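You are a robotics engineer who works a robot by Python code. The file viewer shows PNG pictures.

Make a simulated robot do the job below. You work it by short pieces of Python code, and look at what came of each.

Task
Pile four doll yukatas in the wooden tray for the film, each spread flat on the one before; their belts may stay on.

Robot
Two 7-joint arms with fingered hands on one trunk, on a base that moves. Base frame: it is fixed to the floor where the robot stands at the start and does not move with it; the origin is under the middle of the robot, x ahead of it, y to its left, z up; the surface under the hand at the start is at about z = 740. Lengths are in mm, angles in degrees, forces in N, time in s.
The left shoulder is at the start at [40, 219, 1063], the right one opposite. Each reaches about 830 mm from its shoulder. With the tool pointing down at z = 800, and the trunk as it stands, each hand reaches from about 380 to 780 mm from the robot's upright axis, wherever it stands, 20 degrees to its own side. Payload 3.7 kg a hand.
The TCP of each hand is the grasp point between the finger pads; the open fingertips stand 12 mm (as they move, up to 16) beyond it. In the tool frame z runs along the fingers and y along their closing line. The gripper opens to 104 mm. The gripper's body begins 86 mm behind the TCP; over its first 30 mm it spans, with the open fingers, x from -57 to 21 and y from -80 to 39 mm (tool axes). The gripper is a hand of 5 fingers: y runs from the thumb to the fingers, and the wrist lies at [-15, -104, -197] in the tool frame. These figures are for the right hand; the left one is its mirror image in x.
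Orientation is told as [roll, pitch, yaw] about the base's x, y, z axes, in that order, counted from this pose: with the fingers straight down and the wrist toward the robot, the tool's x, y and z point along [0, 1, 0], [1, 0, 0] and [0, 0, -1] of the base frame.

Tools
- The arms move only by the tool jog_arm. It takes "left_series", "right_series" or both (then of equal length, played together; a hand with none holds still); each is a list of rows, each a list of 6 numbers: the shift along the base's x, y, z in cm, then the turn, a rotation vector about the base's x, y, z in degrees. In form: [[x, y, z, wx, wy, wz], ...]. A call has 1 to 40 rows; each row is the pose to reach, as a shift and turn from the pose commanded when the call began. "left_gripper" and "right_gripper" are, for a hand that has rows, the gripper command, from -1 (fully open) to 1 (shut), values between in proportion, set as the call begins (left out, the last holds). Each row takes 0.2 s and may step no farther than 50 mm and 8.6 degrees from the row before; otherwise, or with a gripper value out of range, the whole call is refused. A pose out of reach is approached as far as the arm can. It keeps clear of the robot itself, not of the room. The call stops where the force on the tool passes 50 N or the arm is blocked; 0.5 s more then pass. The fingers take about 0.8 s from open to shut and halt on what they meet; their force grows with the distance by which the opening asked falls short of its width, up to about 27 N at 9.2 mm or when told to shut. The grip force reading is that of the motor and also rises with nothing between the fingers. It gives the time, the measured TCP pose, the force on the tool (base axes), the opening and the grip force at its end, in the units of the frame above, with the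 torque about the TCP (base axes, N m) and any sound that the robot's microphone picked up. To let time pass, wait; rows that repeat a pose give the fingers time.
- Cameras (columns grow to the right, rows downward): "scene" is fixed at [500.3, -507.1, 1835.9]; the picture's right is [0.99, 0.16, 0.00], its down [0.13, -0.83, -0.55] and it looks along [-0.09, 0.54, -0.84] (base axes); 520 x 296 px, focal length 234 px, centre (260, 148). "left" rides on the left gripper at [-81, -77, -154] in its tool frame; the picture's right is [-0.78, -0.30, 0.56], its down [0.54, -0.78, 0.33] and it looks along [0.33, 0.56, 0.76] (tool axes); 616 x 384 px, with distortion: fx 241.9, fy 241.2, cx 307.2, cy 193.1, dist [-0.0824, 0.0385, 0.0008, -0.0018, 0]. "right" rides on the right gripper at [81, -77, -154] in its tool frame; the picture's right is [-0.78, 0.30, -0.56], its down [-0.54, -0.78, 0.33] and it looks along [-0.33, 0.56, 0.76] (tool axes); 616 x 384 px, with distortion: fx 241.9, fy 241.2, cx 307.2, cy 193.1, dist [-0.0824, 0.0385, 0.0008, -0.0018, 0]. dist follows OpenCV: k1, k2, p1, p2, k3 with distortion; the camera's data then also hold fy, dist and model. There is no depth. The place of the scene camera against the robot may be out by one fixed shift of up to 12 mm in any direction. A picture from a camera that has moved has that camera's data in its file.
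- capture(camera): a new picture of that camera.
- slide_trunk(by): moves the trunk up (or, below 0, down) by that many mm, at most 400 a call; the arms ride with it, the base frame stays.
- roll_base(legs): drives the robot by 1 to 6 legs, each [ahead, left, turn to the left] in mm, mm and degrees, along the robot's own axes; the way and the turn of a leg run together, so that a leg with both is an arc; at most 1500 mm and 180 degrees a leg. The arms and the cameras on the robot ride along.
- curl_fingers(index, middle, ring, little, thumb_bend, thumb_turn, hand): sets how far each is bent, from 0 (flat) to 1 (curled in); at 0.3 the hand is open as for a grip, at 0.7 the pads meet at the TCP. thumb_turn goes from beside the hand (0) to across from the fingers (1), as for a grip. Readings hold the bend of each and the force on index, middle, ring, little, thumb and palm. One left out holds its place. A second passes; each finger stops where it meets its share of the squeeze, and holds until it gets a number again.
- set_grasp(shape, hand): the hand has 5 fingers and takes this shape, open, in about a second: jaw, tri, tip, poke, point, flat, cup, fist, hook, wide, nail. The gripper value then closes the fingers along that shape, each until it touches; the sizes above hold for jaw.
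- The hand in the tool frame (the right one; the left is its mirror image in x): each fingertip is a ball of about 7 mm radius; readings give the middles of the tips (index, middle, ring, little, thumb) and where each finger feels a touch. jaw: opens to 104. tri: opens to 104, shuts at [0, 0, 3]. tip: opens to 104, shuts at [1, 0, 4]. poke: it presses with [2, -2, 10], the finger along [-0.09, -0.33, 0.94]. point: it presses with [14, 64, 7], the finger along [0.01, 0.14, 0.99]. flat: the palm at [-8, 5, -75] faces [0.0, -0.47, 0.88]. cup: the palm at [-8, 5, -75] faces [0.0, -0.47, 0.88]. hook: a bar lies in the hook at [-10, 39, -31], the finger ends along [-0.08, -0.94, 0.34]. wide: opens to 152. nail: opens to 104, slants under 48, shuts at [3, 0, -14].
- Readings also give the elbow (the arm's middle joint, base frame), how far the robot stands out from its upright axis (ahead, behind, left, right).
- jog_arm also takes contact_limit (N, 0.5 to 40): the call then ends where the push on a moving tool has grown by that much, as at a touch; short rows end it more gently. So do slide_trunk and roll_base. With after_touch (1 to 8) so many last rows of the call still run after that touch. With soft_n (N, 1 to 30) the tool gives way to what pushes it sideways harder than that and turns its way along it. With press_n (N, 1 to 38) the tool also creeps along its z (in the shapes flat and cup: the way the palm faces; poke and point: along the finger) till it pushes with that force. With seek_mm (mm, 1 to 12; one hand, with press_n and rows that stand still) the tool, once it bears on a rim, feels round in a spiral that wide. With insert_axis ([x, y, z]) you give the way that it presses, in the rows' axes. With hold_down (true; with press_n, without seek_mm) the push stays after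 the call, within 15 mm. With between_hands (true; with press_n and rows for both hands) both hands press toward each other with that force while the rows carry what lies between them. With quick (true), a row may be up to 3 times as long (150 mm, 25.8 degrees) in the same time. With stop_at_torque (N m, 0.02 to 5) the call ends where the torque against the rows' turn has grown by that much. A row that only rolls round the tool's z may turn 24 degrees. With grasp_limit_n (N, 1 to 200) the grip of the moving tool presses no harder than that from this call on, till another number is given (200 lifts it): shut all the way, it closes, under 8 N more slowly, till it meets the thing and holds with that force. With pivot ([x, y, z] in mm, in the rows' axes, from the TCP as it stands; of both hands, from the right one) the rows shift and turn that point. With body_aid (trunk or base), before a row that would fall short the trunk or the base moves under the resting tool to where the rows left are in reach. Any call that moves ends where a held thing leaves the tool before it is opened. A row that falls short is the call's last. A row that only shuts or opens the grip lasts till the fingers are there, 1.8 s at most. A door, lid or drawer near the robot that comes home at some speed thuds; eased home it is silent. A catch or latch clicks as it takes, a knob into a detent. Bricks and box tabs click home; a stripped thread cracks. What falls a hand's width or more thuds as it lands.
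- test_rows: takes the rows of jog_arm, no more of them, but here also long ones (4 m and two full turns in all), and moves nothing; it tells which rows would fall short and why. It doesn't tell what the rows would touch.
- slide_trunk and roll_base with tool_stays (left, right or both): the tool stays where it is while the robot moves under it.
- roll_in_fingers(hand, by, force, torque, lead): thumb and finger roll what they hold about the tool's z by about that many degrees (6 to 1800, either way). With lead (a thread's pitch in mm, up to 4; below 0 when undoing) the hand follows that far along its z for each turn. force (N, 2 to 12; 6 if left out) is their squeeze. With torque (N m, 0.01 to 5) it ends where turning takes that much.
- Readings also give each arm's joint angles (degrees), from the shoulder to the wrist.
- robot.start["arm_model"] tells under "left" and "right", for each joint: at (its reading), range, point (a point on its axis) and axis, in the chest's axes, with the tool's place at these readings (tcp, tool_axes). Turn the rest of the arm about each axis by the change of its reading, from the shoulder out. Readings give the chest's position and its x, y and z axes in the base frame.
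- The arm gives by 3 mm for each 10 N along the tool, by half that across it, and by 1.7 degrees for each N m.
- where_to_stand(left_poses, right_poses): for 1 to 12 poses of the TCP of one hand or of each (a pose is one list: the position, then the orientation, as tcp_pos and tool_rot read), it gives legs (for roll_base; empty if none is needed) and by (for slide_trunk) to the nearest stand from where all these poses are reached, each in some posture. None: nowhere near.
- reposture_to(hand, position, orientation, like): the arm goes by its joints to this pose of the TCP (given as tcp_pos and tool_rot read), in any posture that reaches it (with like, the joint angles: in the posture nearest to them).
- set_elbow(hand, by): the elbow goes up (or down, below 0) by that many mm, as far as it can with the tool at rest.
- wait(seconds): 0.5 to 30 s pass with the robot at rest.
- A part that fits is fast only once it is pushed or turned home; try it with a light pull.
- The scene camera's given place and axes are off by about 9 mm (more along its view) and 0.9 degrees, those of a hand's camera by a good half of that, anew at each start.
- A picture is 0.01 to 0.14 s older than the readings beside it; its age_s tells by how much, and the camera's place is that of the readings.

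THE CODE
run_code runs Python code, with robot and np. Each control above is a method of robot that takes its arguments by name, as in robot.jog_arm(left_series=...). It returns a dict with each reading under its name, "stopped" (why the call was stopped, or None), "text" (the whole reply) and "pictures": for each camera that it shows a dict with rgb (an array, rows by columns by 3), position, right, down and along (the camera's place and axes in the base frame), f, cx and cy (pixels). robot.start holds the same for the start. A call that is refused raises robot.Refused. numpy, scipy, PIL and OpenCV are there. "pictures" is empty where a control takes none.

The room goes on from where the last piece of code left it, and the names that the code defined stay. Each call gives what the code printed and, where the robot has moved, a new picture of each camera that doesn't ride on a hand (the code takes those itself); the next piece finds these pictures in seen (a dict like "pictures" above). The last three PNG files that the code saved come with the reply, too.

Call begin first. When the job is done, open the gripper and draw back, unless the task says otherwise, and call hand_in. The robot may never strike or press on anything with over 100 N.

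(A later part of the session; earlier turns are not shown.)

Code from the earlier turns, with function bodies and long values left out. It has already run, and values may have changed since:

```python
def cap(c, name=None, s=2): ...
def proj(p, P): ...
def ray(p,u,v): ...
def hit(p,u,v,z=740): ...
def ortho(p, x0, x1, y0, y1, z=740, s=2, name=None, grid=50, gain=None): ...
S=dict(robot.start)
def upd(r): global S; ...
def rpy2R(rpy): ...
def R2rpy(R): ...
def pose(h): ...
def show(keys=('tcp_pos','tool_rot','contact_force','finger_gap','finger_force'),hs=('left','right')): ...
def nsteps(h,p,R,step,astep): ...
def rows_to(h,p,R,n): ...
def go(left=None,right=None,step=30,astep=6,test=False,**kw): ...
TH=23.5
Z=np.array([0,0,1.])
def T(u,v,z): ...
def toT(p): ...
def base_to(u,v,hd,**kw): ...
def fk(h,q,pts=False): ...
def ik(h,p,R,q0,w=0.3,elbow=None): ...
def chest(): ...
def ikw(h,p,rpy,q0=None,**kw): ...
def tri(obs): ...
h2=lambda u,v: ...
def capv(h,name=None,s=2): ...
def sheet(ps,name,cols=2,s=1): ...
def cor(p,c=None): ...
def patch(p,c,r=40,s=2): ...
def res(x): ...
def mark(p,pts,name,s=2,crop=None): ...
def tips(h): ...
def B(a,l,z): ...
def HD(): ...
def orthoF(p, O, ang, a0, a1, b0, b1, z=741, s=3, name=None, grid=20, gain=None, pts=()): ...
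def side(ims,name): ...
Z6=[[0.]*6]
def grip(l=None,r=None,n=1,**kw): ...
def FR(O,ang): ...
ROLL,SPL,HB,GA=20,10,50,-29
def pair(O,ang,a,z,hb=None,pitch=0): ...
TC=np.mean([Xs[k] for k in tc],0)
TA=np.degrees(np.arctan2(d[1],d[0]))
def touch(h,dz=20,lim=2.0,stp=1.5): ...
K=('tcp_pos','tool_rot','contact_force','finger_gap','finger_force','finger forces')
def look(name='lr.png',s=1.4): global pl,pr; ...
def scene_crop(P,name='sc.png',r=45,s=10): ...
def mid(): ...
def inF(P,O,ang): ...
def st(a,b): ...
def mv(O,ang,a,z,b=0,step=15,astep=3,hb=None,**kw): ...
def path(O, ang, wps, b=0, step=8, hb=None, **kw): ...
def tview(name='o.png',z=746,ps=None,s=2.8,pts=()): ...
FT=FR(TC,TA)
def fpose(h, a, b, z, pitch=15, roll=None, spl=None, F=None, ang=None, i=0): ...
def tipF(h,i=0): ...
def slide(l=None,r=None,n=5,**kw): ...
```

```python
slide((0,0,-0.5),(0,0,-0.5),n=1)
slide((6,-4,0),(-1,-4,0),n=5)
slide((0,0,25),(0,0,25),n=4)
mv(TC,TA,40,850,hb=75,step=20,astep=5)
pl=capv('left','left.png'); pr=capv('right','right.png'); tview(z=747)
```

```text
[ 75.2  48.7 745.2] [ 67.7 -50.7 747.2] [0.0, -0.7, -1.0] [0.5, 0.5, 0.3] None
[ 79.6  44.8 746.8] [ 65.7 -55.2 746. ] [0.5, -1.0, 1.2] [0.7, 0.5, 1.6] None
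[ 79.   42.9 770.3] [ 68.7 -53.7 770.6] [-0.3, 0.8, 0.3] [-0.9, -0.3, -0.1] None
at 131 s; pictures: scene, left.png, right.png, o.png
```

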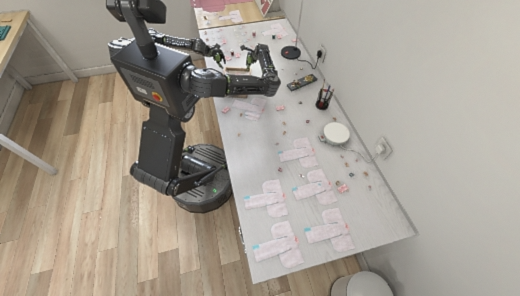

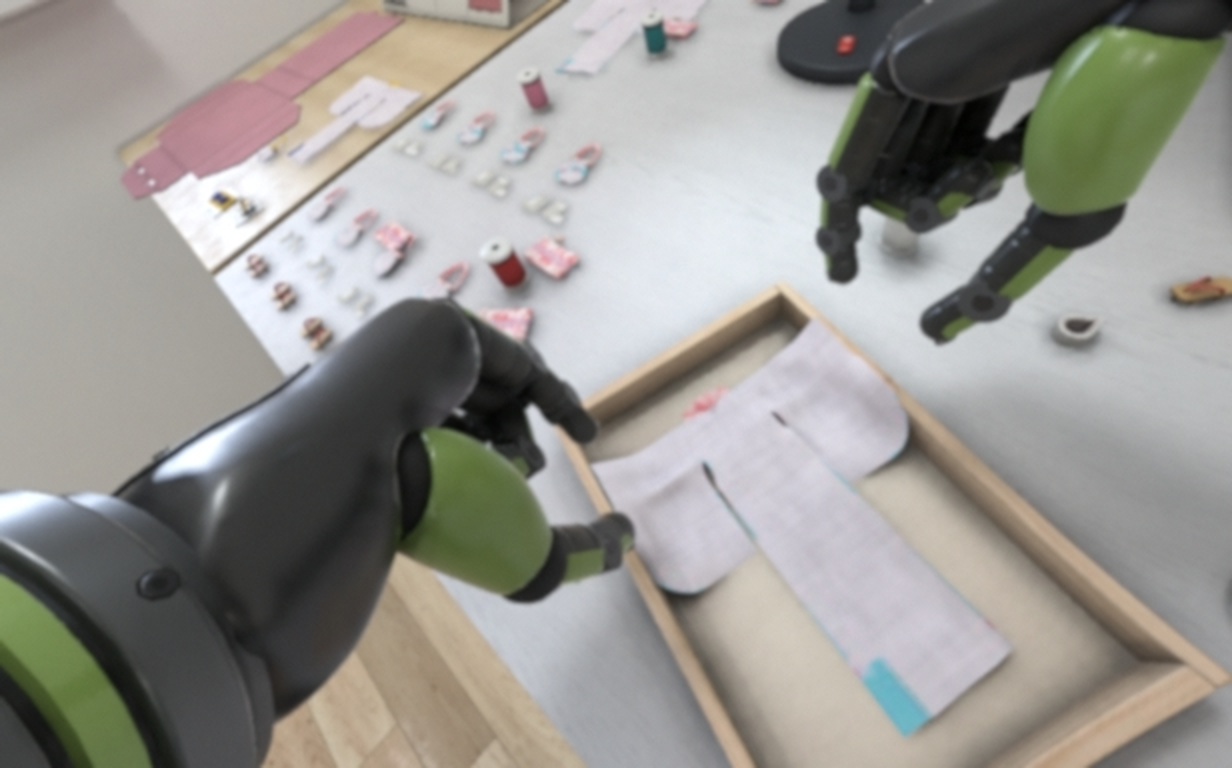

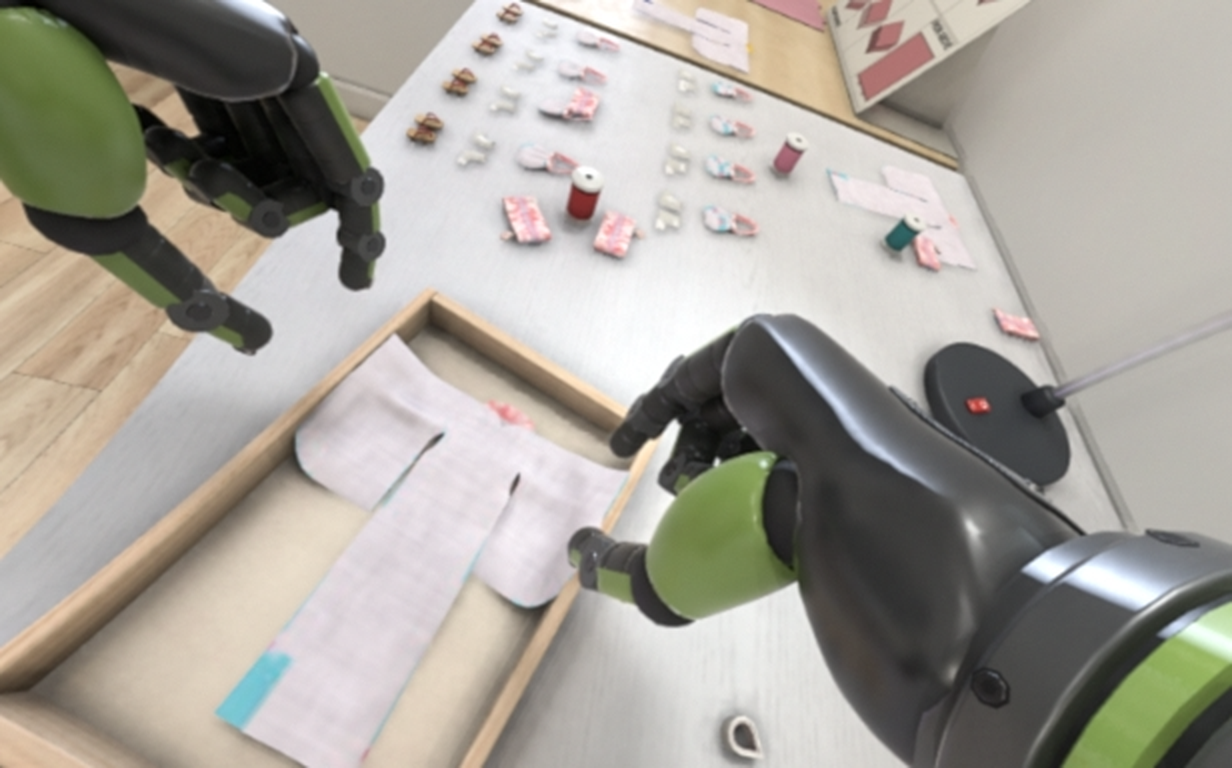

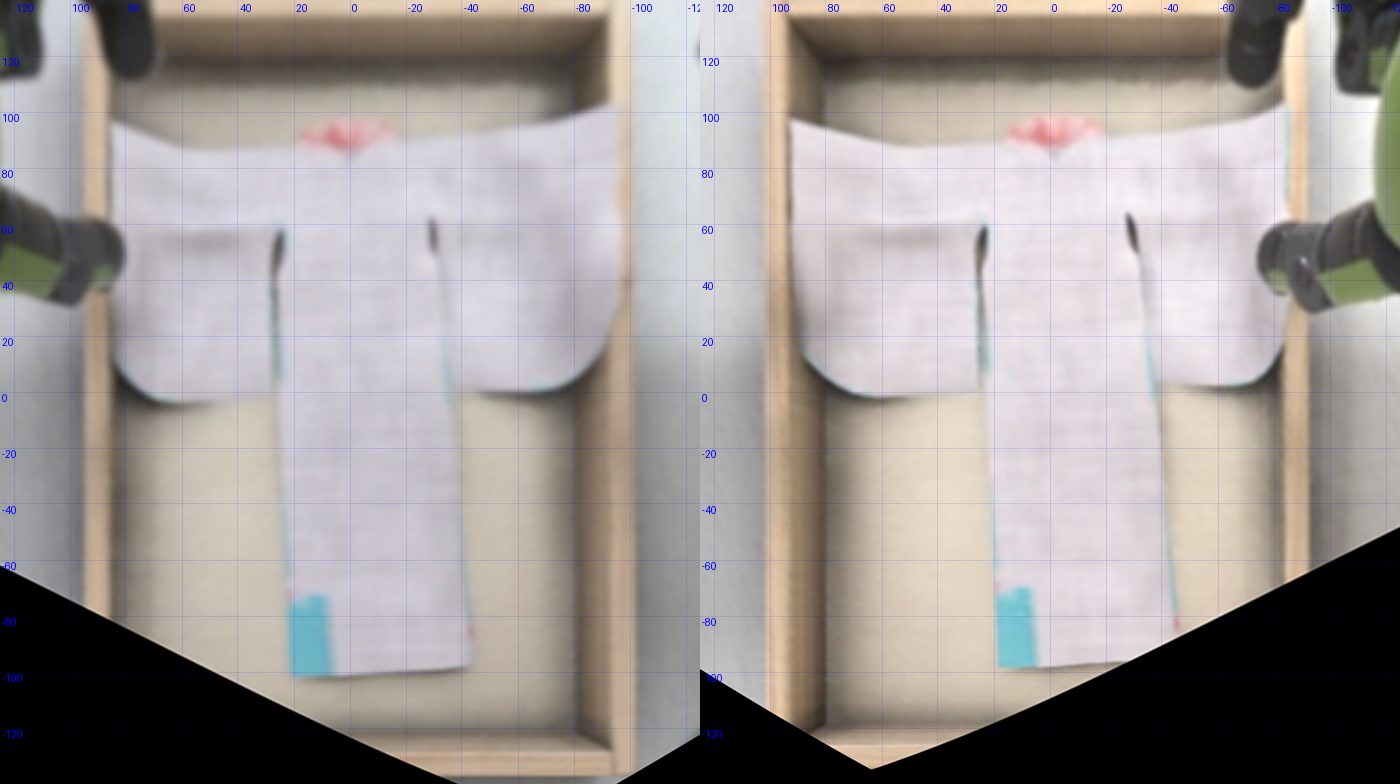

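```python
def pat(L=None,R=None,z0=757,lim=1.5,dz=14,roll=None,up=15):
    T_={h:p for h,p in (('left',L),('right',R)) if p is not None}
    hi=max(tipF(h)[2] for h in T_)
    if hi>z0+30: go(**{h:fpose(h,*p,z0+25,roll=roll) for h,p in T_.items()},step=20,astep=5)
    go(**{h:fpose(h,*p,z0,roll=roll) for h,p in T_.items()},step=8)
    for h in T_: touch(h,dz=dz,lim=lim,stp=1); print('   tip',tipF(h))
    slide(*[(0,0,up) if p is not None else None for p in (L,R)],n=3)
pat(L=(60,46))
pat(L=(60,62),roll=10,z0=760,dz=17)
mv(TC,TA,40,850,hb=75,step=20,astep=5)
pl=capv('left','left.png'); pr=capv('right','right.png'); tview(z=747)
```

```text
left stopped in row 13 (left hand): the force on the tool changed by as much as was asked; the commanded pose now lies on the row's line, as far along as the tool got [90.1, 689.0, 761.6] [0.0, 0.3, 2.3] [0.0, 0.0, 0.0, 0.1, 0.0, 0.0] tipz [752.1 765.4]
   tip [ 59.3  47.7 745.1]
[ 59.   48.1 759.2] [ 64.3 -69.3 840.6] [-0.6, 0.5, 0.0] [0.0, 0.3, 0.1] None
!! left err [0.4 0.2 3.2] None
left stopped in row 17 (left hand): the force on the tool changed by as much as was asked; the commanded pose now lies on the row's line, as far along as the tool got [75.8, 689.8, 762.4] [-0.1, 0.4, 3.0] [0.1, 0.0, 0.0, 0.1, 0.0, 0.0] tipz [752.6 766.2]
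   tip [ 61.3  62.3 745.6]
[ 61.4  60.4 761.2] [ 64.3 -69.4 840.6] [-0.5, 0.4, 0.8] [-0.2, 0.7, -0.5] None
at 145 s; pictures: scene, left.png, right.png, o.png
```

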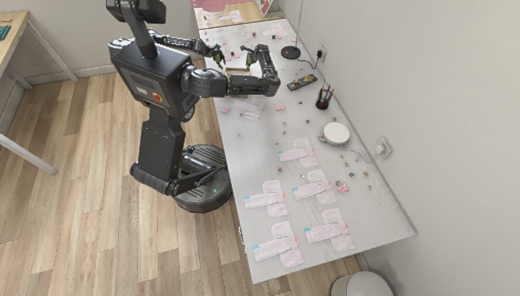

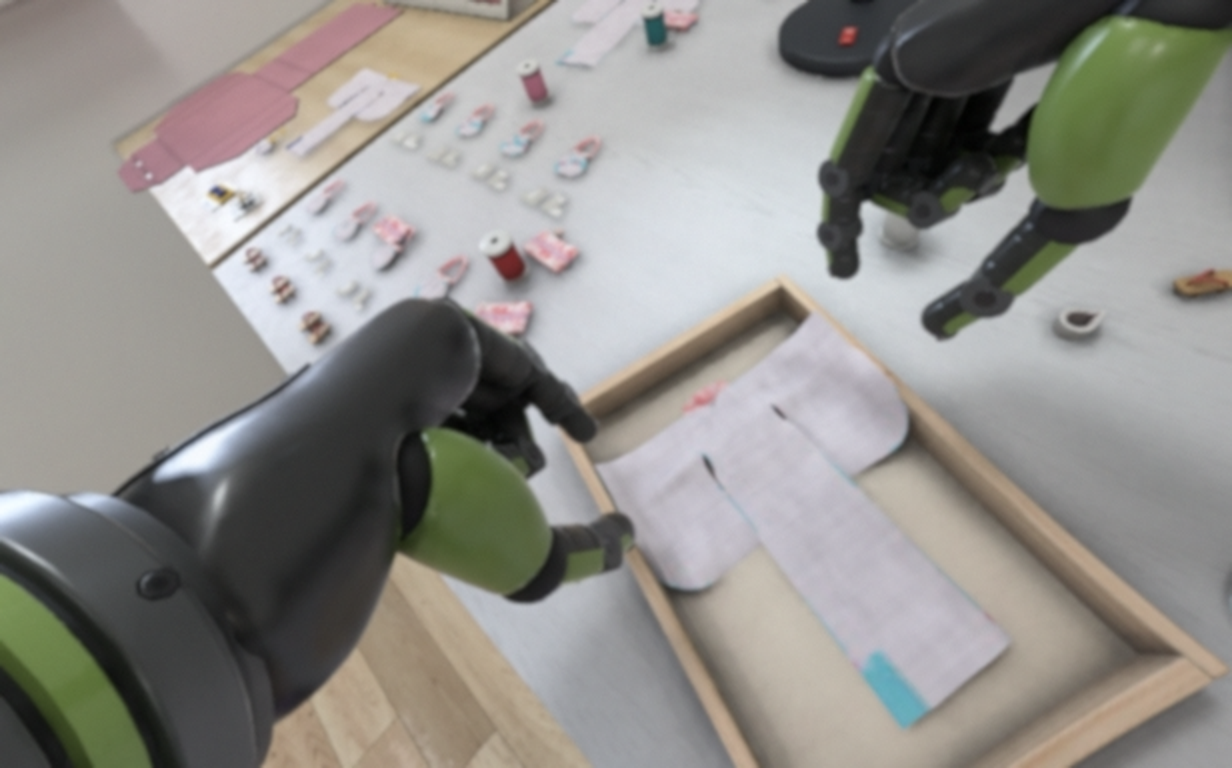

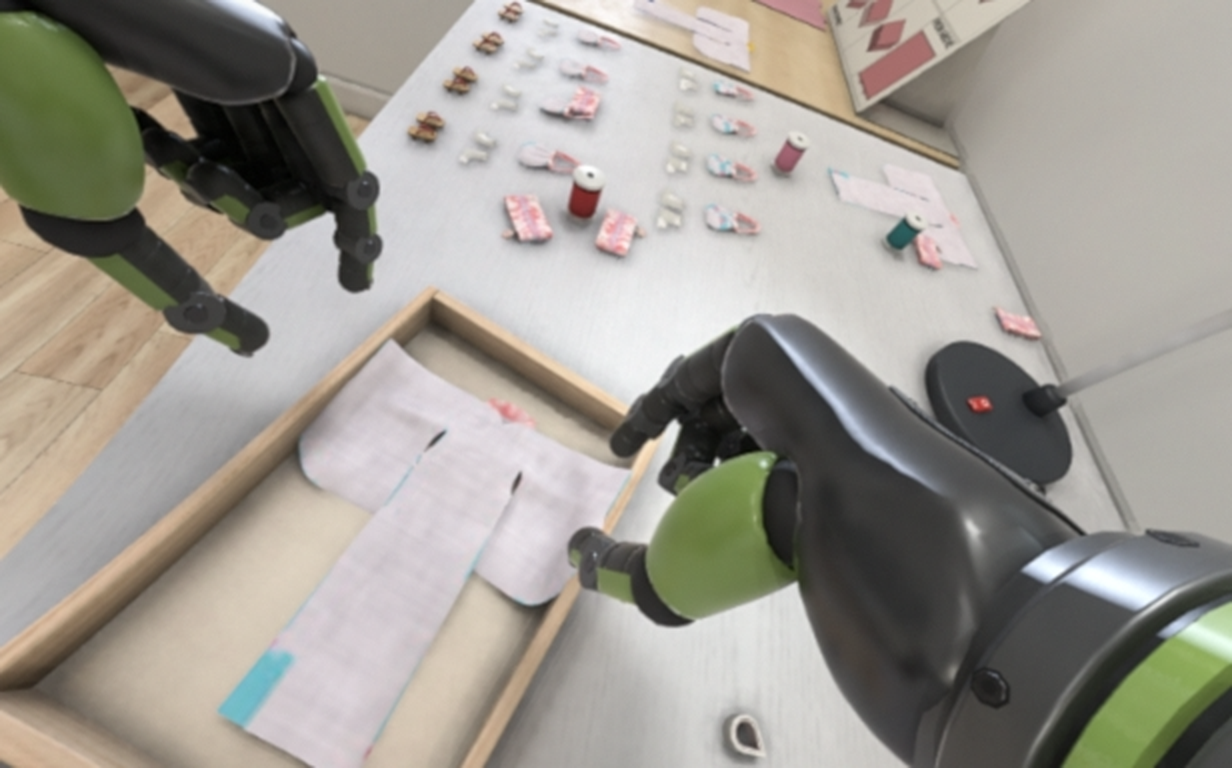

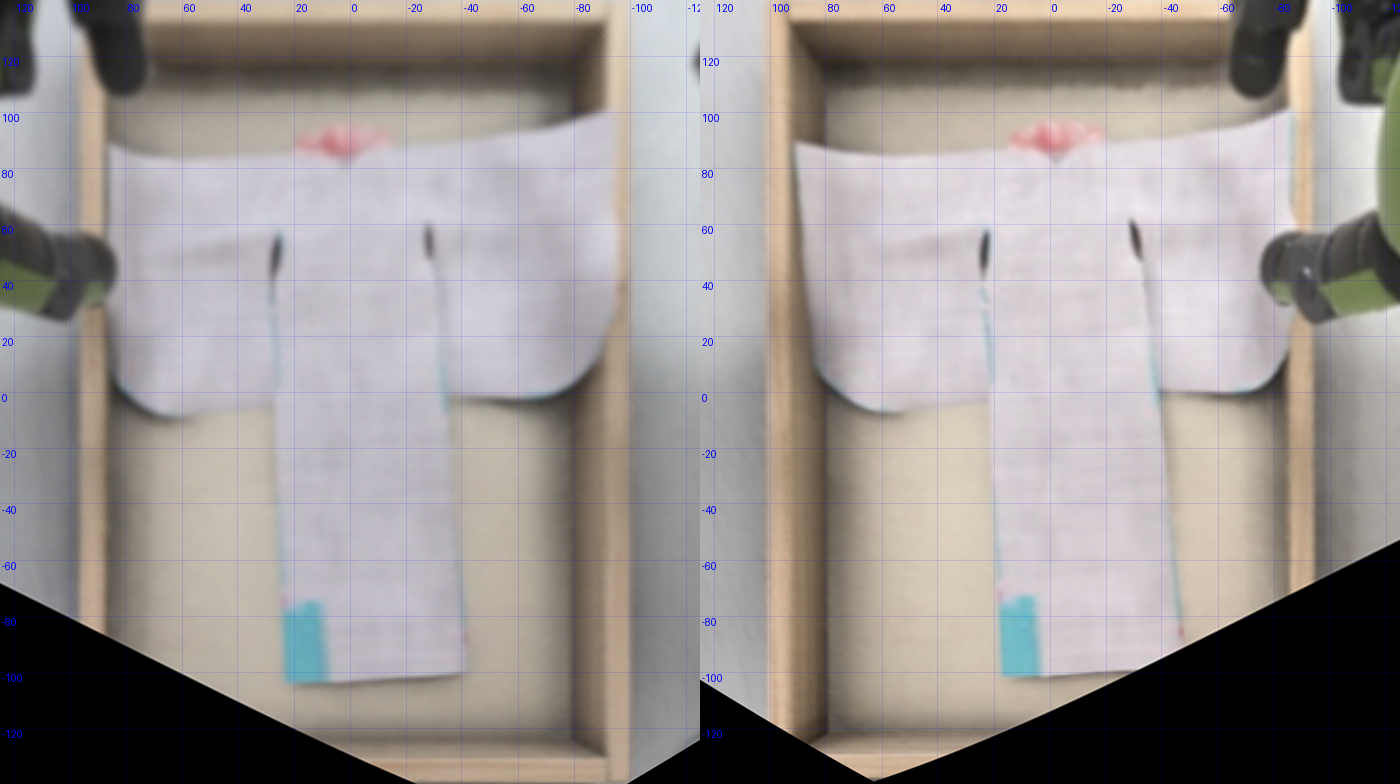

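```python
pat(R=(58,-62),roll=10,z0=762,dz=20)
mv(TC,TA,40,850,hb=75,step=20,astep=5)
look(); tview(z=747)
def home(z=930,hb=110,a=470):
    return go(left=(B(a,hb,z),[-ROLL,0,HD()-SPL]),right=(B(a,-hb,z),[ROLL,0,HD()+SPL]),step=25,astep=5)
def base_to2(u,v,hd,**kw):
    # turn first, then shift
    x,y,h=S['robot x, y, heading']; d=T(u,v,0)[:2]-np.array([x,y]); c,s_=np.cos(np.radians(hd)),np.sin(np.radians(hd))
    r=upd(robot.roll_base(legs=[[0.,0.,float(hd-h)],[float(c*d[0]+s_*d[1]),float(-s_*d[0]+c*d[1]),0.]],**kw))
    x,y,h=S['robot x, y, heading']; print('base uv',toT([x,y,0])[:2].round(1),h,r['stopped'])
home()
```

```text
right stopped in row 17 (right hand): the force on the tool changed by as much as was asked; the commanded pose now lies on the row's line, as far along as the tool got [211.5, 696.8, 763.4] [0.0, 0.2, 1.1] [0.1, 0.0, 0.0, 0.0, 0.1, 0.0] tipz [753.5 766.4]
   tip [ 56.8 -64.2 746.5]
[ 62.8  71.4 839.1] [ 56.1 -63.6 761.7] [-0.7, 1.0, -0.1] [-0.4, 0.6, 0.1] None
!! left err [-2.9  2.1  0.4] None
at 155 s; pictures: scene, lr.png, o.png
```

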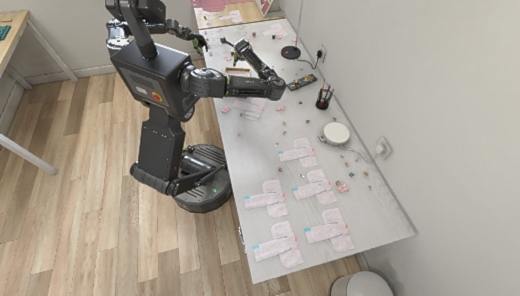

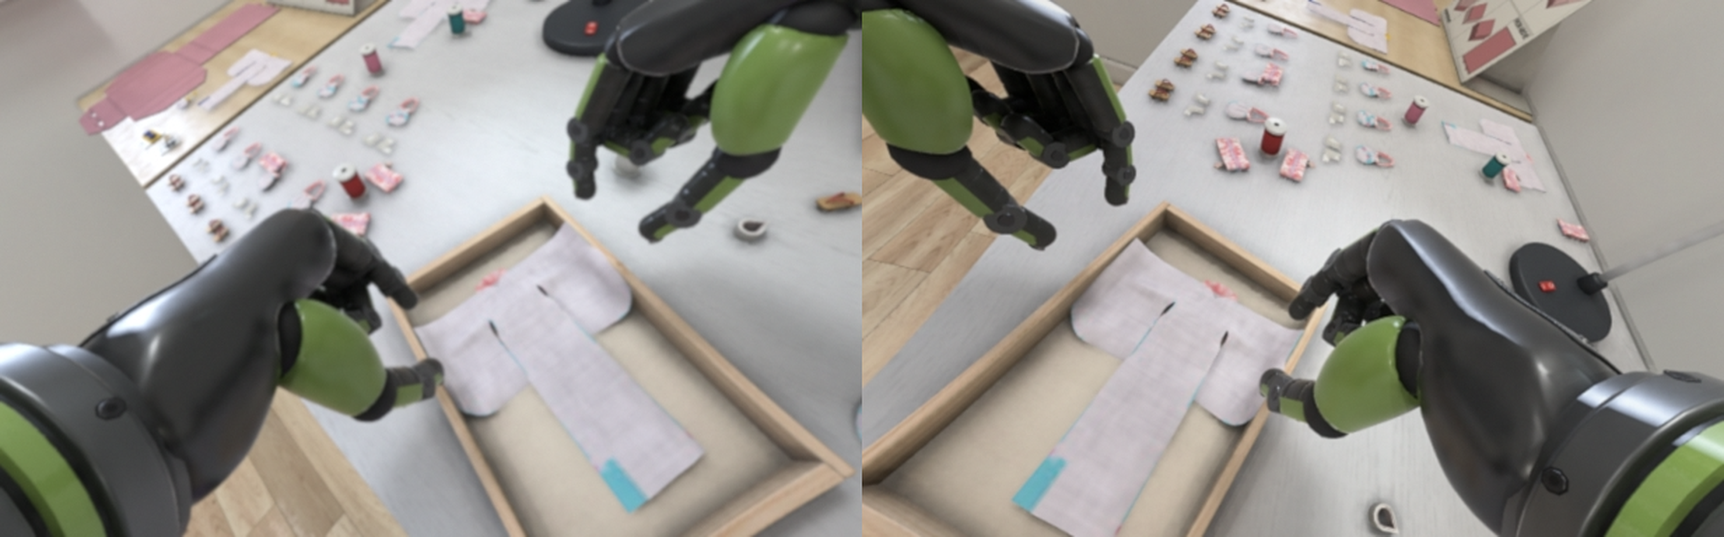

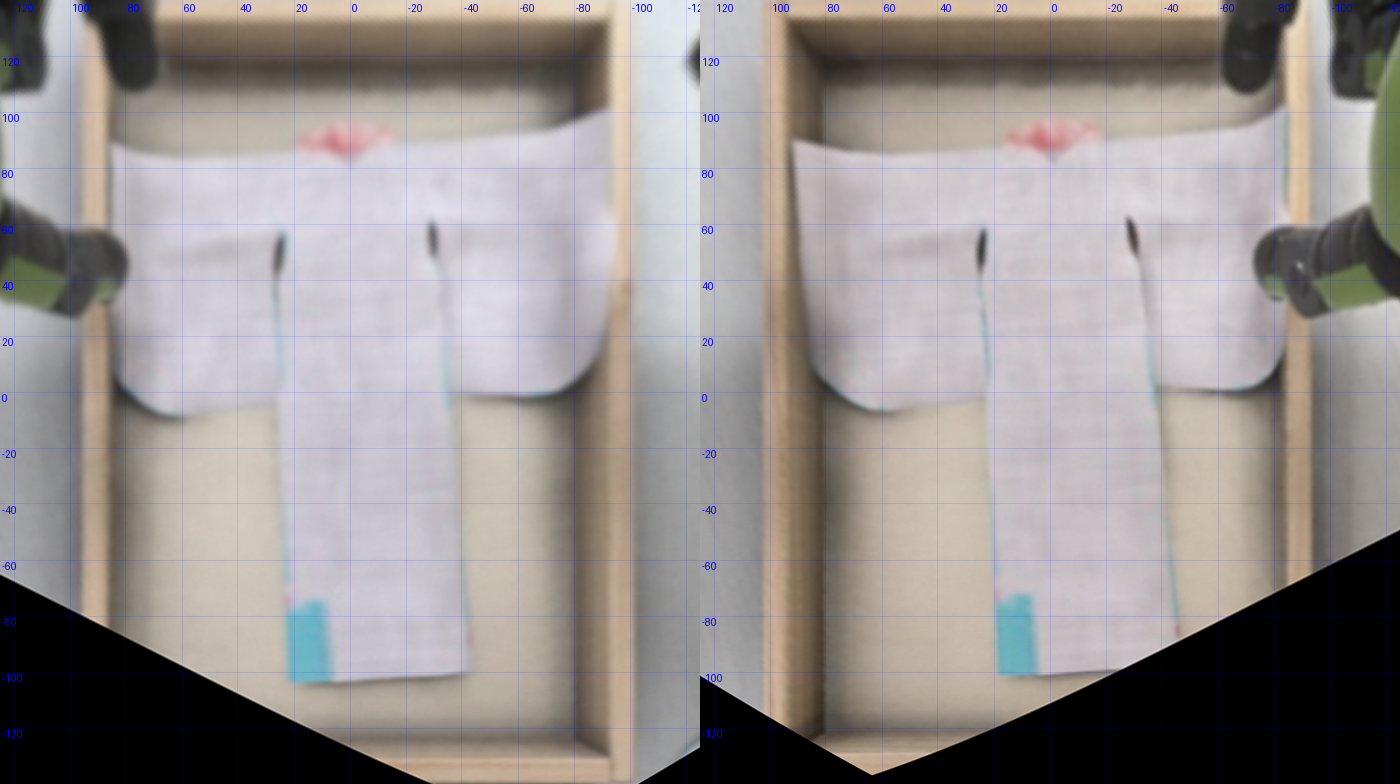

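```python
base_to2(-90,-275,TH)
OB=T(478,-284,0)
go(**pair(OB,TH,-40,870,hb=85),step=25,astep=5)
look()
side([orthoF(p,(0,0),TH,250,540,-420,-150,s=2.8) for p in (pl,pr)],'o.png')
```

```text
base uv [ -97.  -264.7] 23.0 None
!! right err [-1.8  3.6  0.6] None
at 162 s; pictures: scene, lr.png, o.png
```

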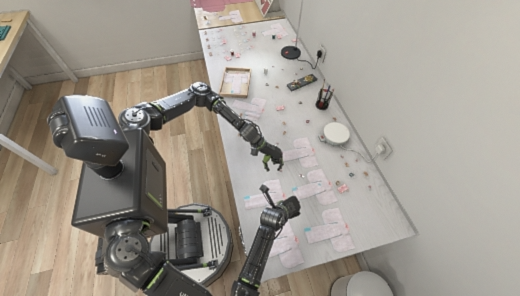

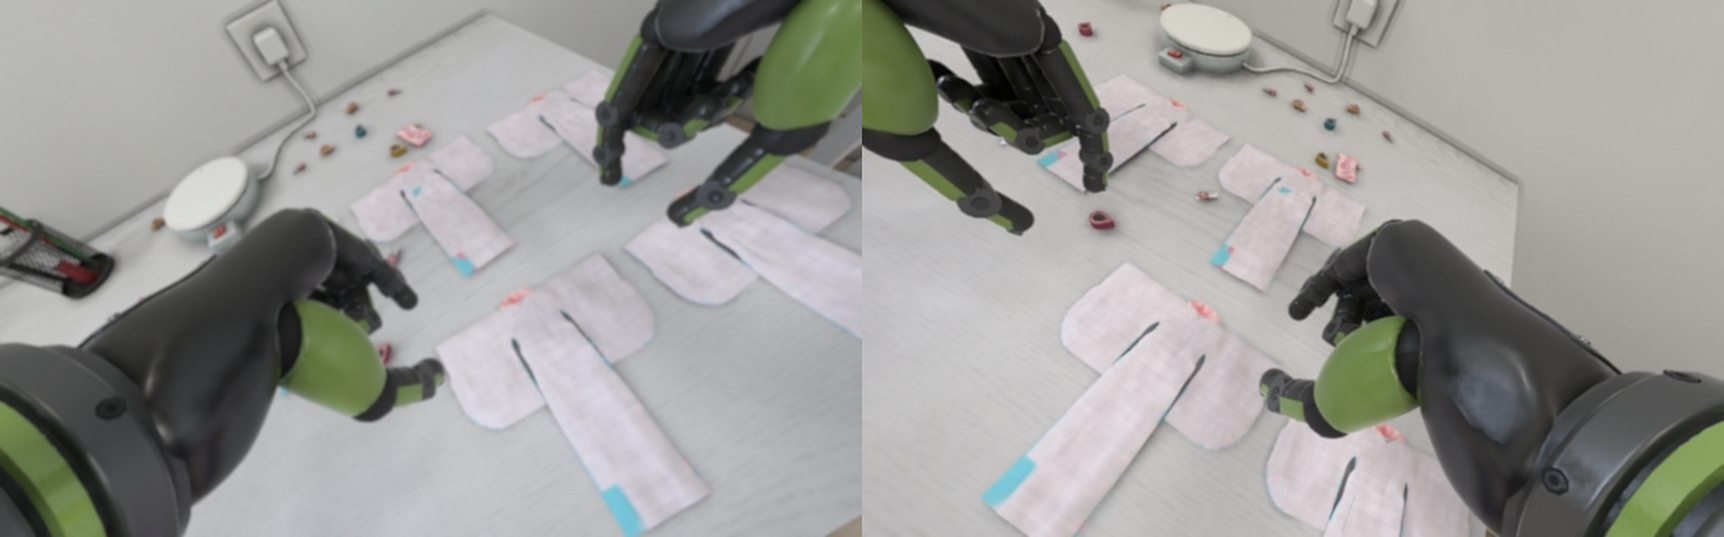

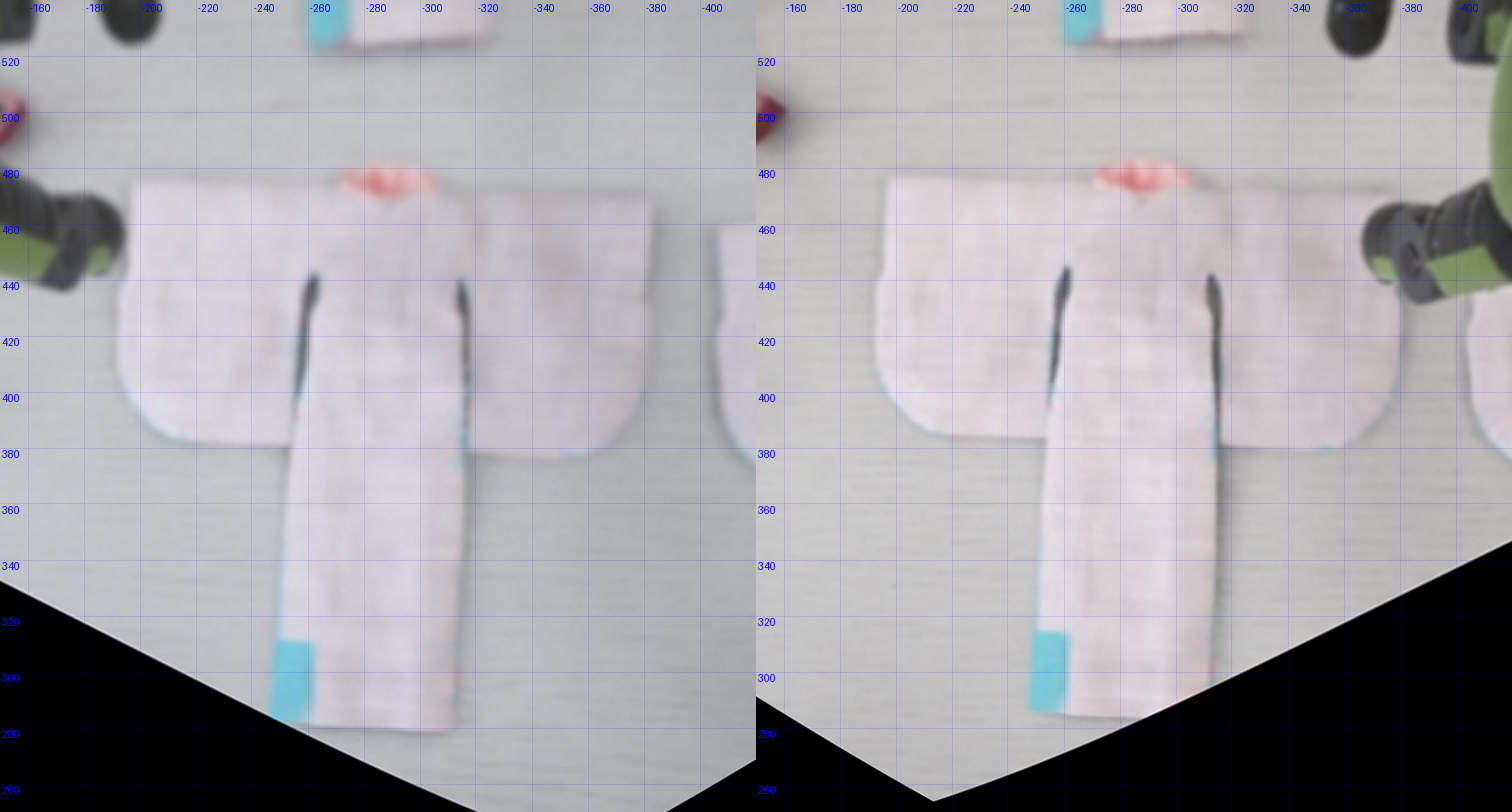

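```python
def approach(O,psi):
    go(**pair(O,psi,GA,790),step=20,left_gripper=0.4,right_gripper=0.4)
    go(**pair(O,psi,GA,763),step=10)
    go(**pair(O,psi,GA,760),step=10)
    touch('left',dz=14,stp=1); touch('right',dz=14,stp=1)
    print([inF(tips(h)[i],O,psi) for h in ('left','right') for i in (0,4)])
def pinch():
    upd(robot.jog_arm(left_series=Z6*5,right_series=Z6*5,press_n=3)); show(K)
    upd(robot.jog_arm(left_series=Z6*8,right_series=Z6*8,left_gripper=1,right_gripper=1,press_n=3,grasp_limit_n=8)); show(K)
OB=T(473.5,-288.5,0); psiB=TH-2.2
approach(OB,psiB)
look('lr0.png')
pinch()
look()
go(**pair(OB,psiB,GA,795),step=6); show(K)
look('lr2.png')
```

```text
!! right err [ 4.  -2.1 -0.3] None
left stopped in row 9 (left hand): the force on the tool changed by as much as was asked; the commanded pose now lies on the row's line, as far along as the tool got [503.8, -40.5, 753.1] [-0.4, 0.7, 1.1] [0.0, 0.0, 0.0, 0.0, 0.0, 0.0] tipz [749.7 749.5]
right stopped in row 10 (right hand): the force on the tool changed by as much as was asked; the commanded pose now lies on the row's line, as far along as the tool got [541.6, -134.2, 753.3] [0.2, -0.3, 1.5] [0.0, 0.1, 0.0, 0.1, 0.1, 0.0] tipz [749.6 749.8]
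[array([ -6.4,  42.8, 750.1]), array([-53.1,  51.3, 750.1]), array([ -6.2, -46.1, 749.6]), array([-52.3, -55.1, 749.8])]
t 171.5 stopped None base [16.6, -281.5, 23.0]
  left {'tcp_pos': [504.4, -42.4, 752.8], 'tool_rot': [-19.5, -0.5, 11.1], 'contact_force': [-0.3, 1.2, 3.2], 'finger_gap': 30.4, 'finger_force': 0.1, 'finger forces': [0.0, 0.0, 0.0, 0.0, 0.0, 0.1]}
  right {'tcp_pos': [541.5, -134.7, 753.5], 'tool_rot': [20.4, 0.0, 31.0], 'contact_force': [0.6, 0.3, 4.2], 'finger_gap': 29.3, 'finger_force': 0.0, 'finger forces': [0.1, 0.0, 0.0, 0.0, 0.0, 0.1]}
t 173.6 stopped None base [16.6, -281.4, 23.0]
  left {'tcp_pos': [504.3, -42.1, 753.0], 'tool_rot': [-19.6, -0.5, 11.1], 'contact_force': [0.4, 1.7, 2.5], 'finger_gap': 0.0, 'finger_force': 7.6, 'finger forces': [0.0, 0.0, 0.0, 0.1, 0.0, 0.2]}
  right {'tcp_pos': [540.1, -132.7, 753.3], 'tool_rot': [20.5, -0.1, 31.0], 'contact_force': [-0.3, 0.6, 2.7], 'finger_gap': 0.0, 'finger_force': 8.1, 'finger forces': [0.0, 0.0, 0.0, 0.0, 0.0, 0.0]}
t 175.8 stopped None base [16.6, -281.4, 23.0]
  left {'tcp_pos': [503.2, -37.5, 794.4], 'tool_rot': [-20.0, -0.1, 11.2], 'contact_force': [0.8, -0.5, 0.9], 'finger_gap': 0.0, 'finger_force': 8.1, 'finger forces': [0.0, 0.0, 0.0, 0.0, 0.0, 0.1]}
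  right {'tcp_pos': [541.3, -133.3, 792.6], 'tool_rot': [19.9, 0.0, 31.1], 'contact_force': [0.1, 0.5, -0.1], 'finger_gap': 0.0, 'finger_force': 8.1, 'finger forces': [0.0, 0.0, 0.1, 0.0, 0.0, 0.0]}
at 176 s; pictures: scene, lr0.png, lr.png, lr2.png
```

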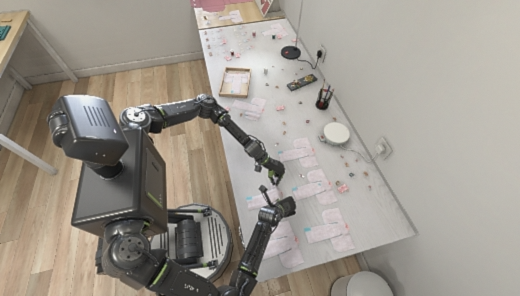

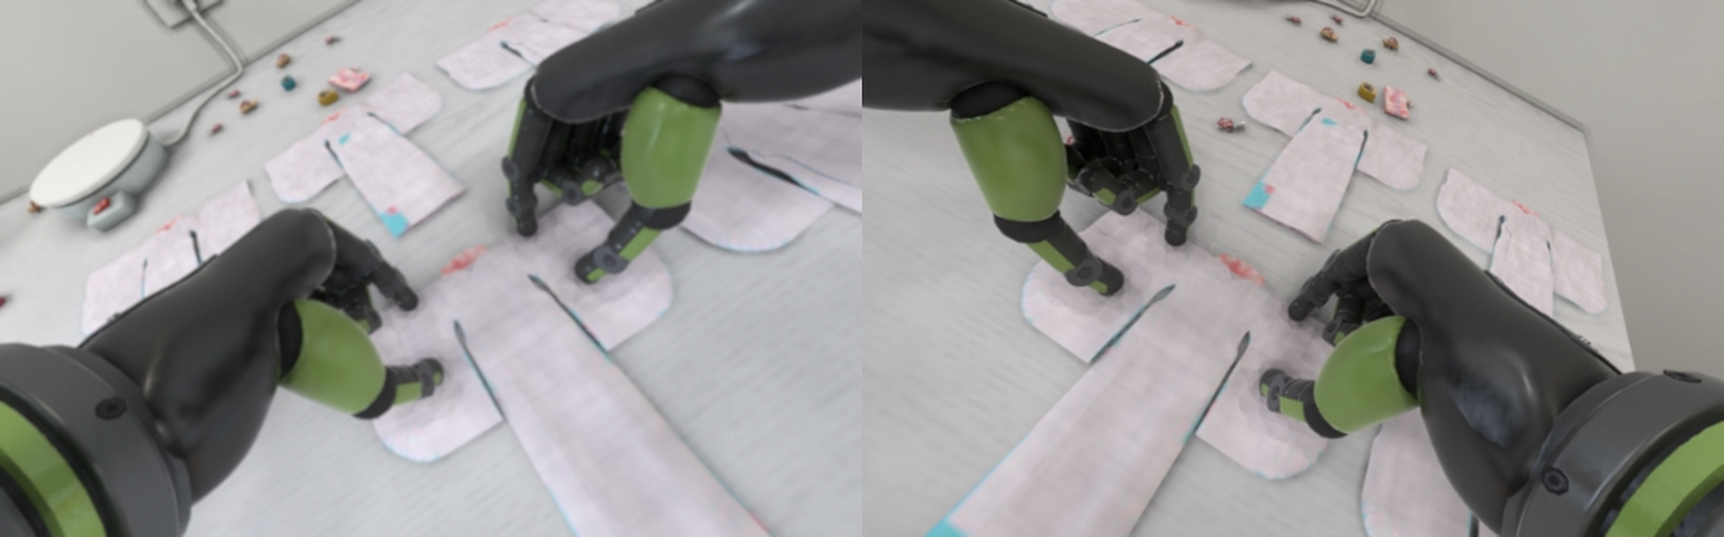

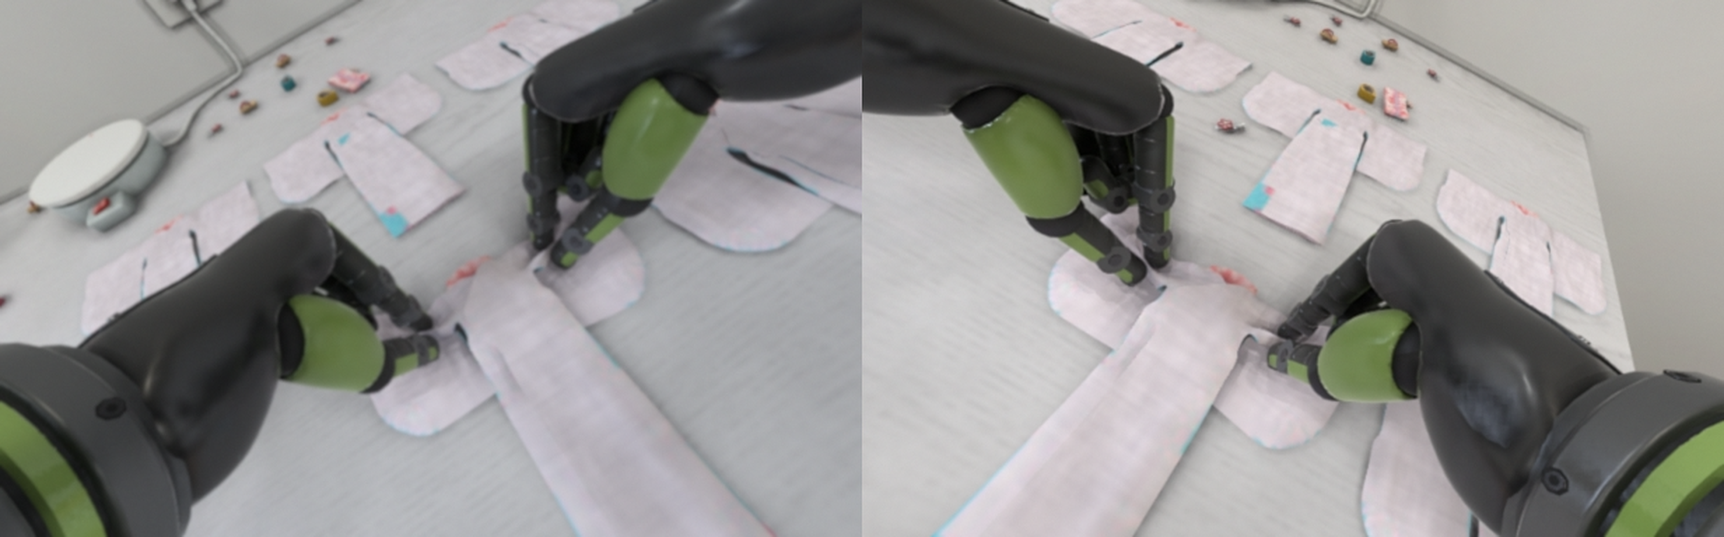

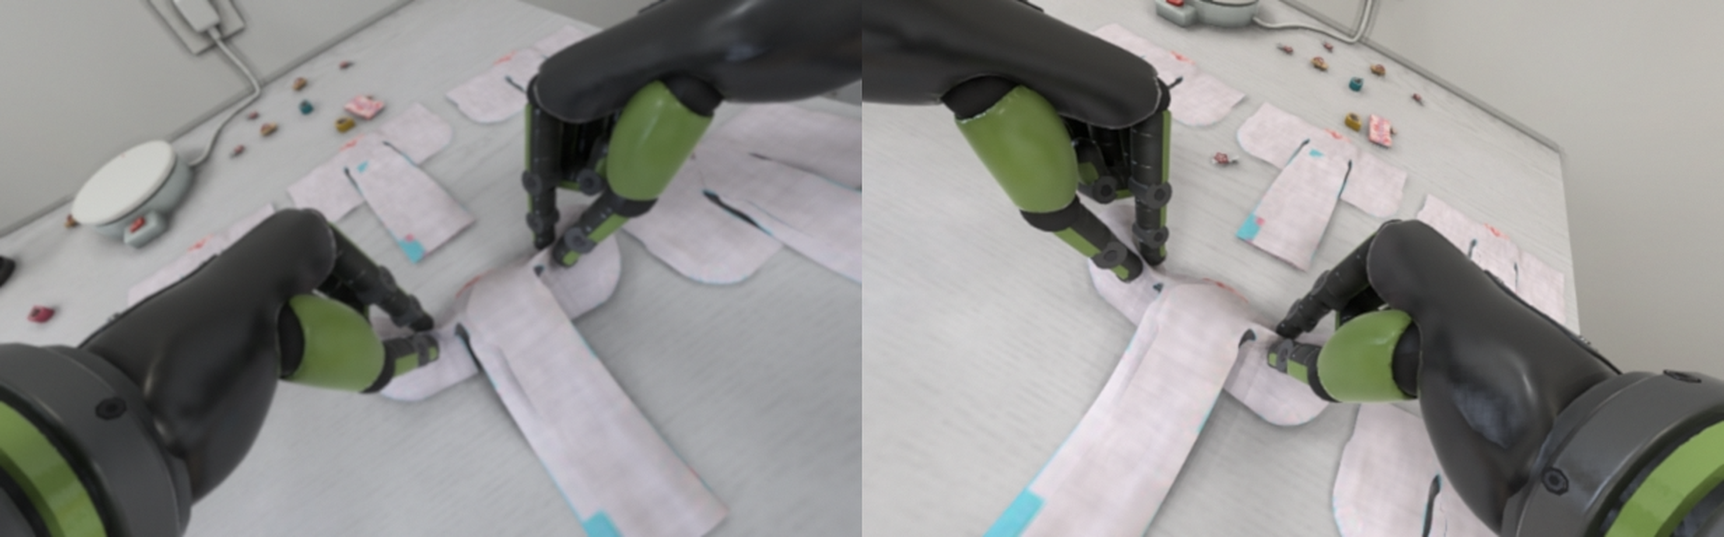

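```python
HB=49
go(**pair(OB,psiB,GA-70,975),step=15); show(K)
look('lr0.png')
base_to(15,225,74)
mv(TC,TA,-75,945); show()
pl=capv('left','left.png'); pr=capv('right','right.png')
```

```text
t 179.2 stopped None base [16.6, -281.4, 23.0]
  left {'tcp_pos': [440.0, -66.6, 975.6], 'tool_rot': [-19.9, 0.5, 11.4], 'contact_force': [-0.3, 0.0, 0.4], 'finger_gap': 0.0, 'finger_force': 8.2, 'finger forces': [0.1, 0.1, 0.0, 0.0, 0.0, 0.0]}
  right {'tcp_pos': [476.1, -159.0, 976.5], 'tool_rot': [19.9, 0.0, 31.6], 'contact_force': [0.7, -0.1, -0.4], 'finger_gap': 0.0, 'finger_force': 7.8, 'finger forces': [0.0, 0.0, 0.1, 0.0, 0.1, 0.0]}
base uv [ 19.3 215.7] 73.8 None
t 187.2 stopped None base [-68.3, 205.4, 73.8]
  left {'tcp_pos': [104.1, 574.7, 946.7], 'tool_rot': [-20.0, 0.0, 84.9], 'contact_force': [0.7, 0.9, 0.5], 'finger_gap': 0.0, 'finger_force': 8.0}
  right {'tcp_pos': [202.2, 582.6, 945.5], 'tool_rot': [20.4, -0.4, 104.8], 'contact_force': [-1.0, 0.2, -0.5], 'finger_gap': 0.0, 'finger_force': 8.0}
at 188 s; pictures: scene, lr0.png, left.png, right.png
```

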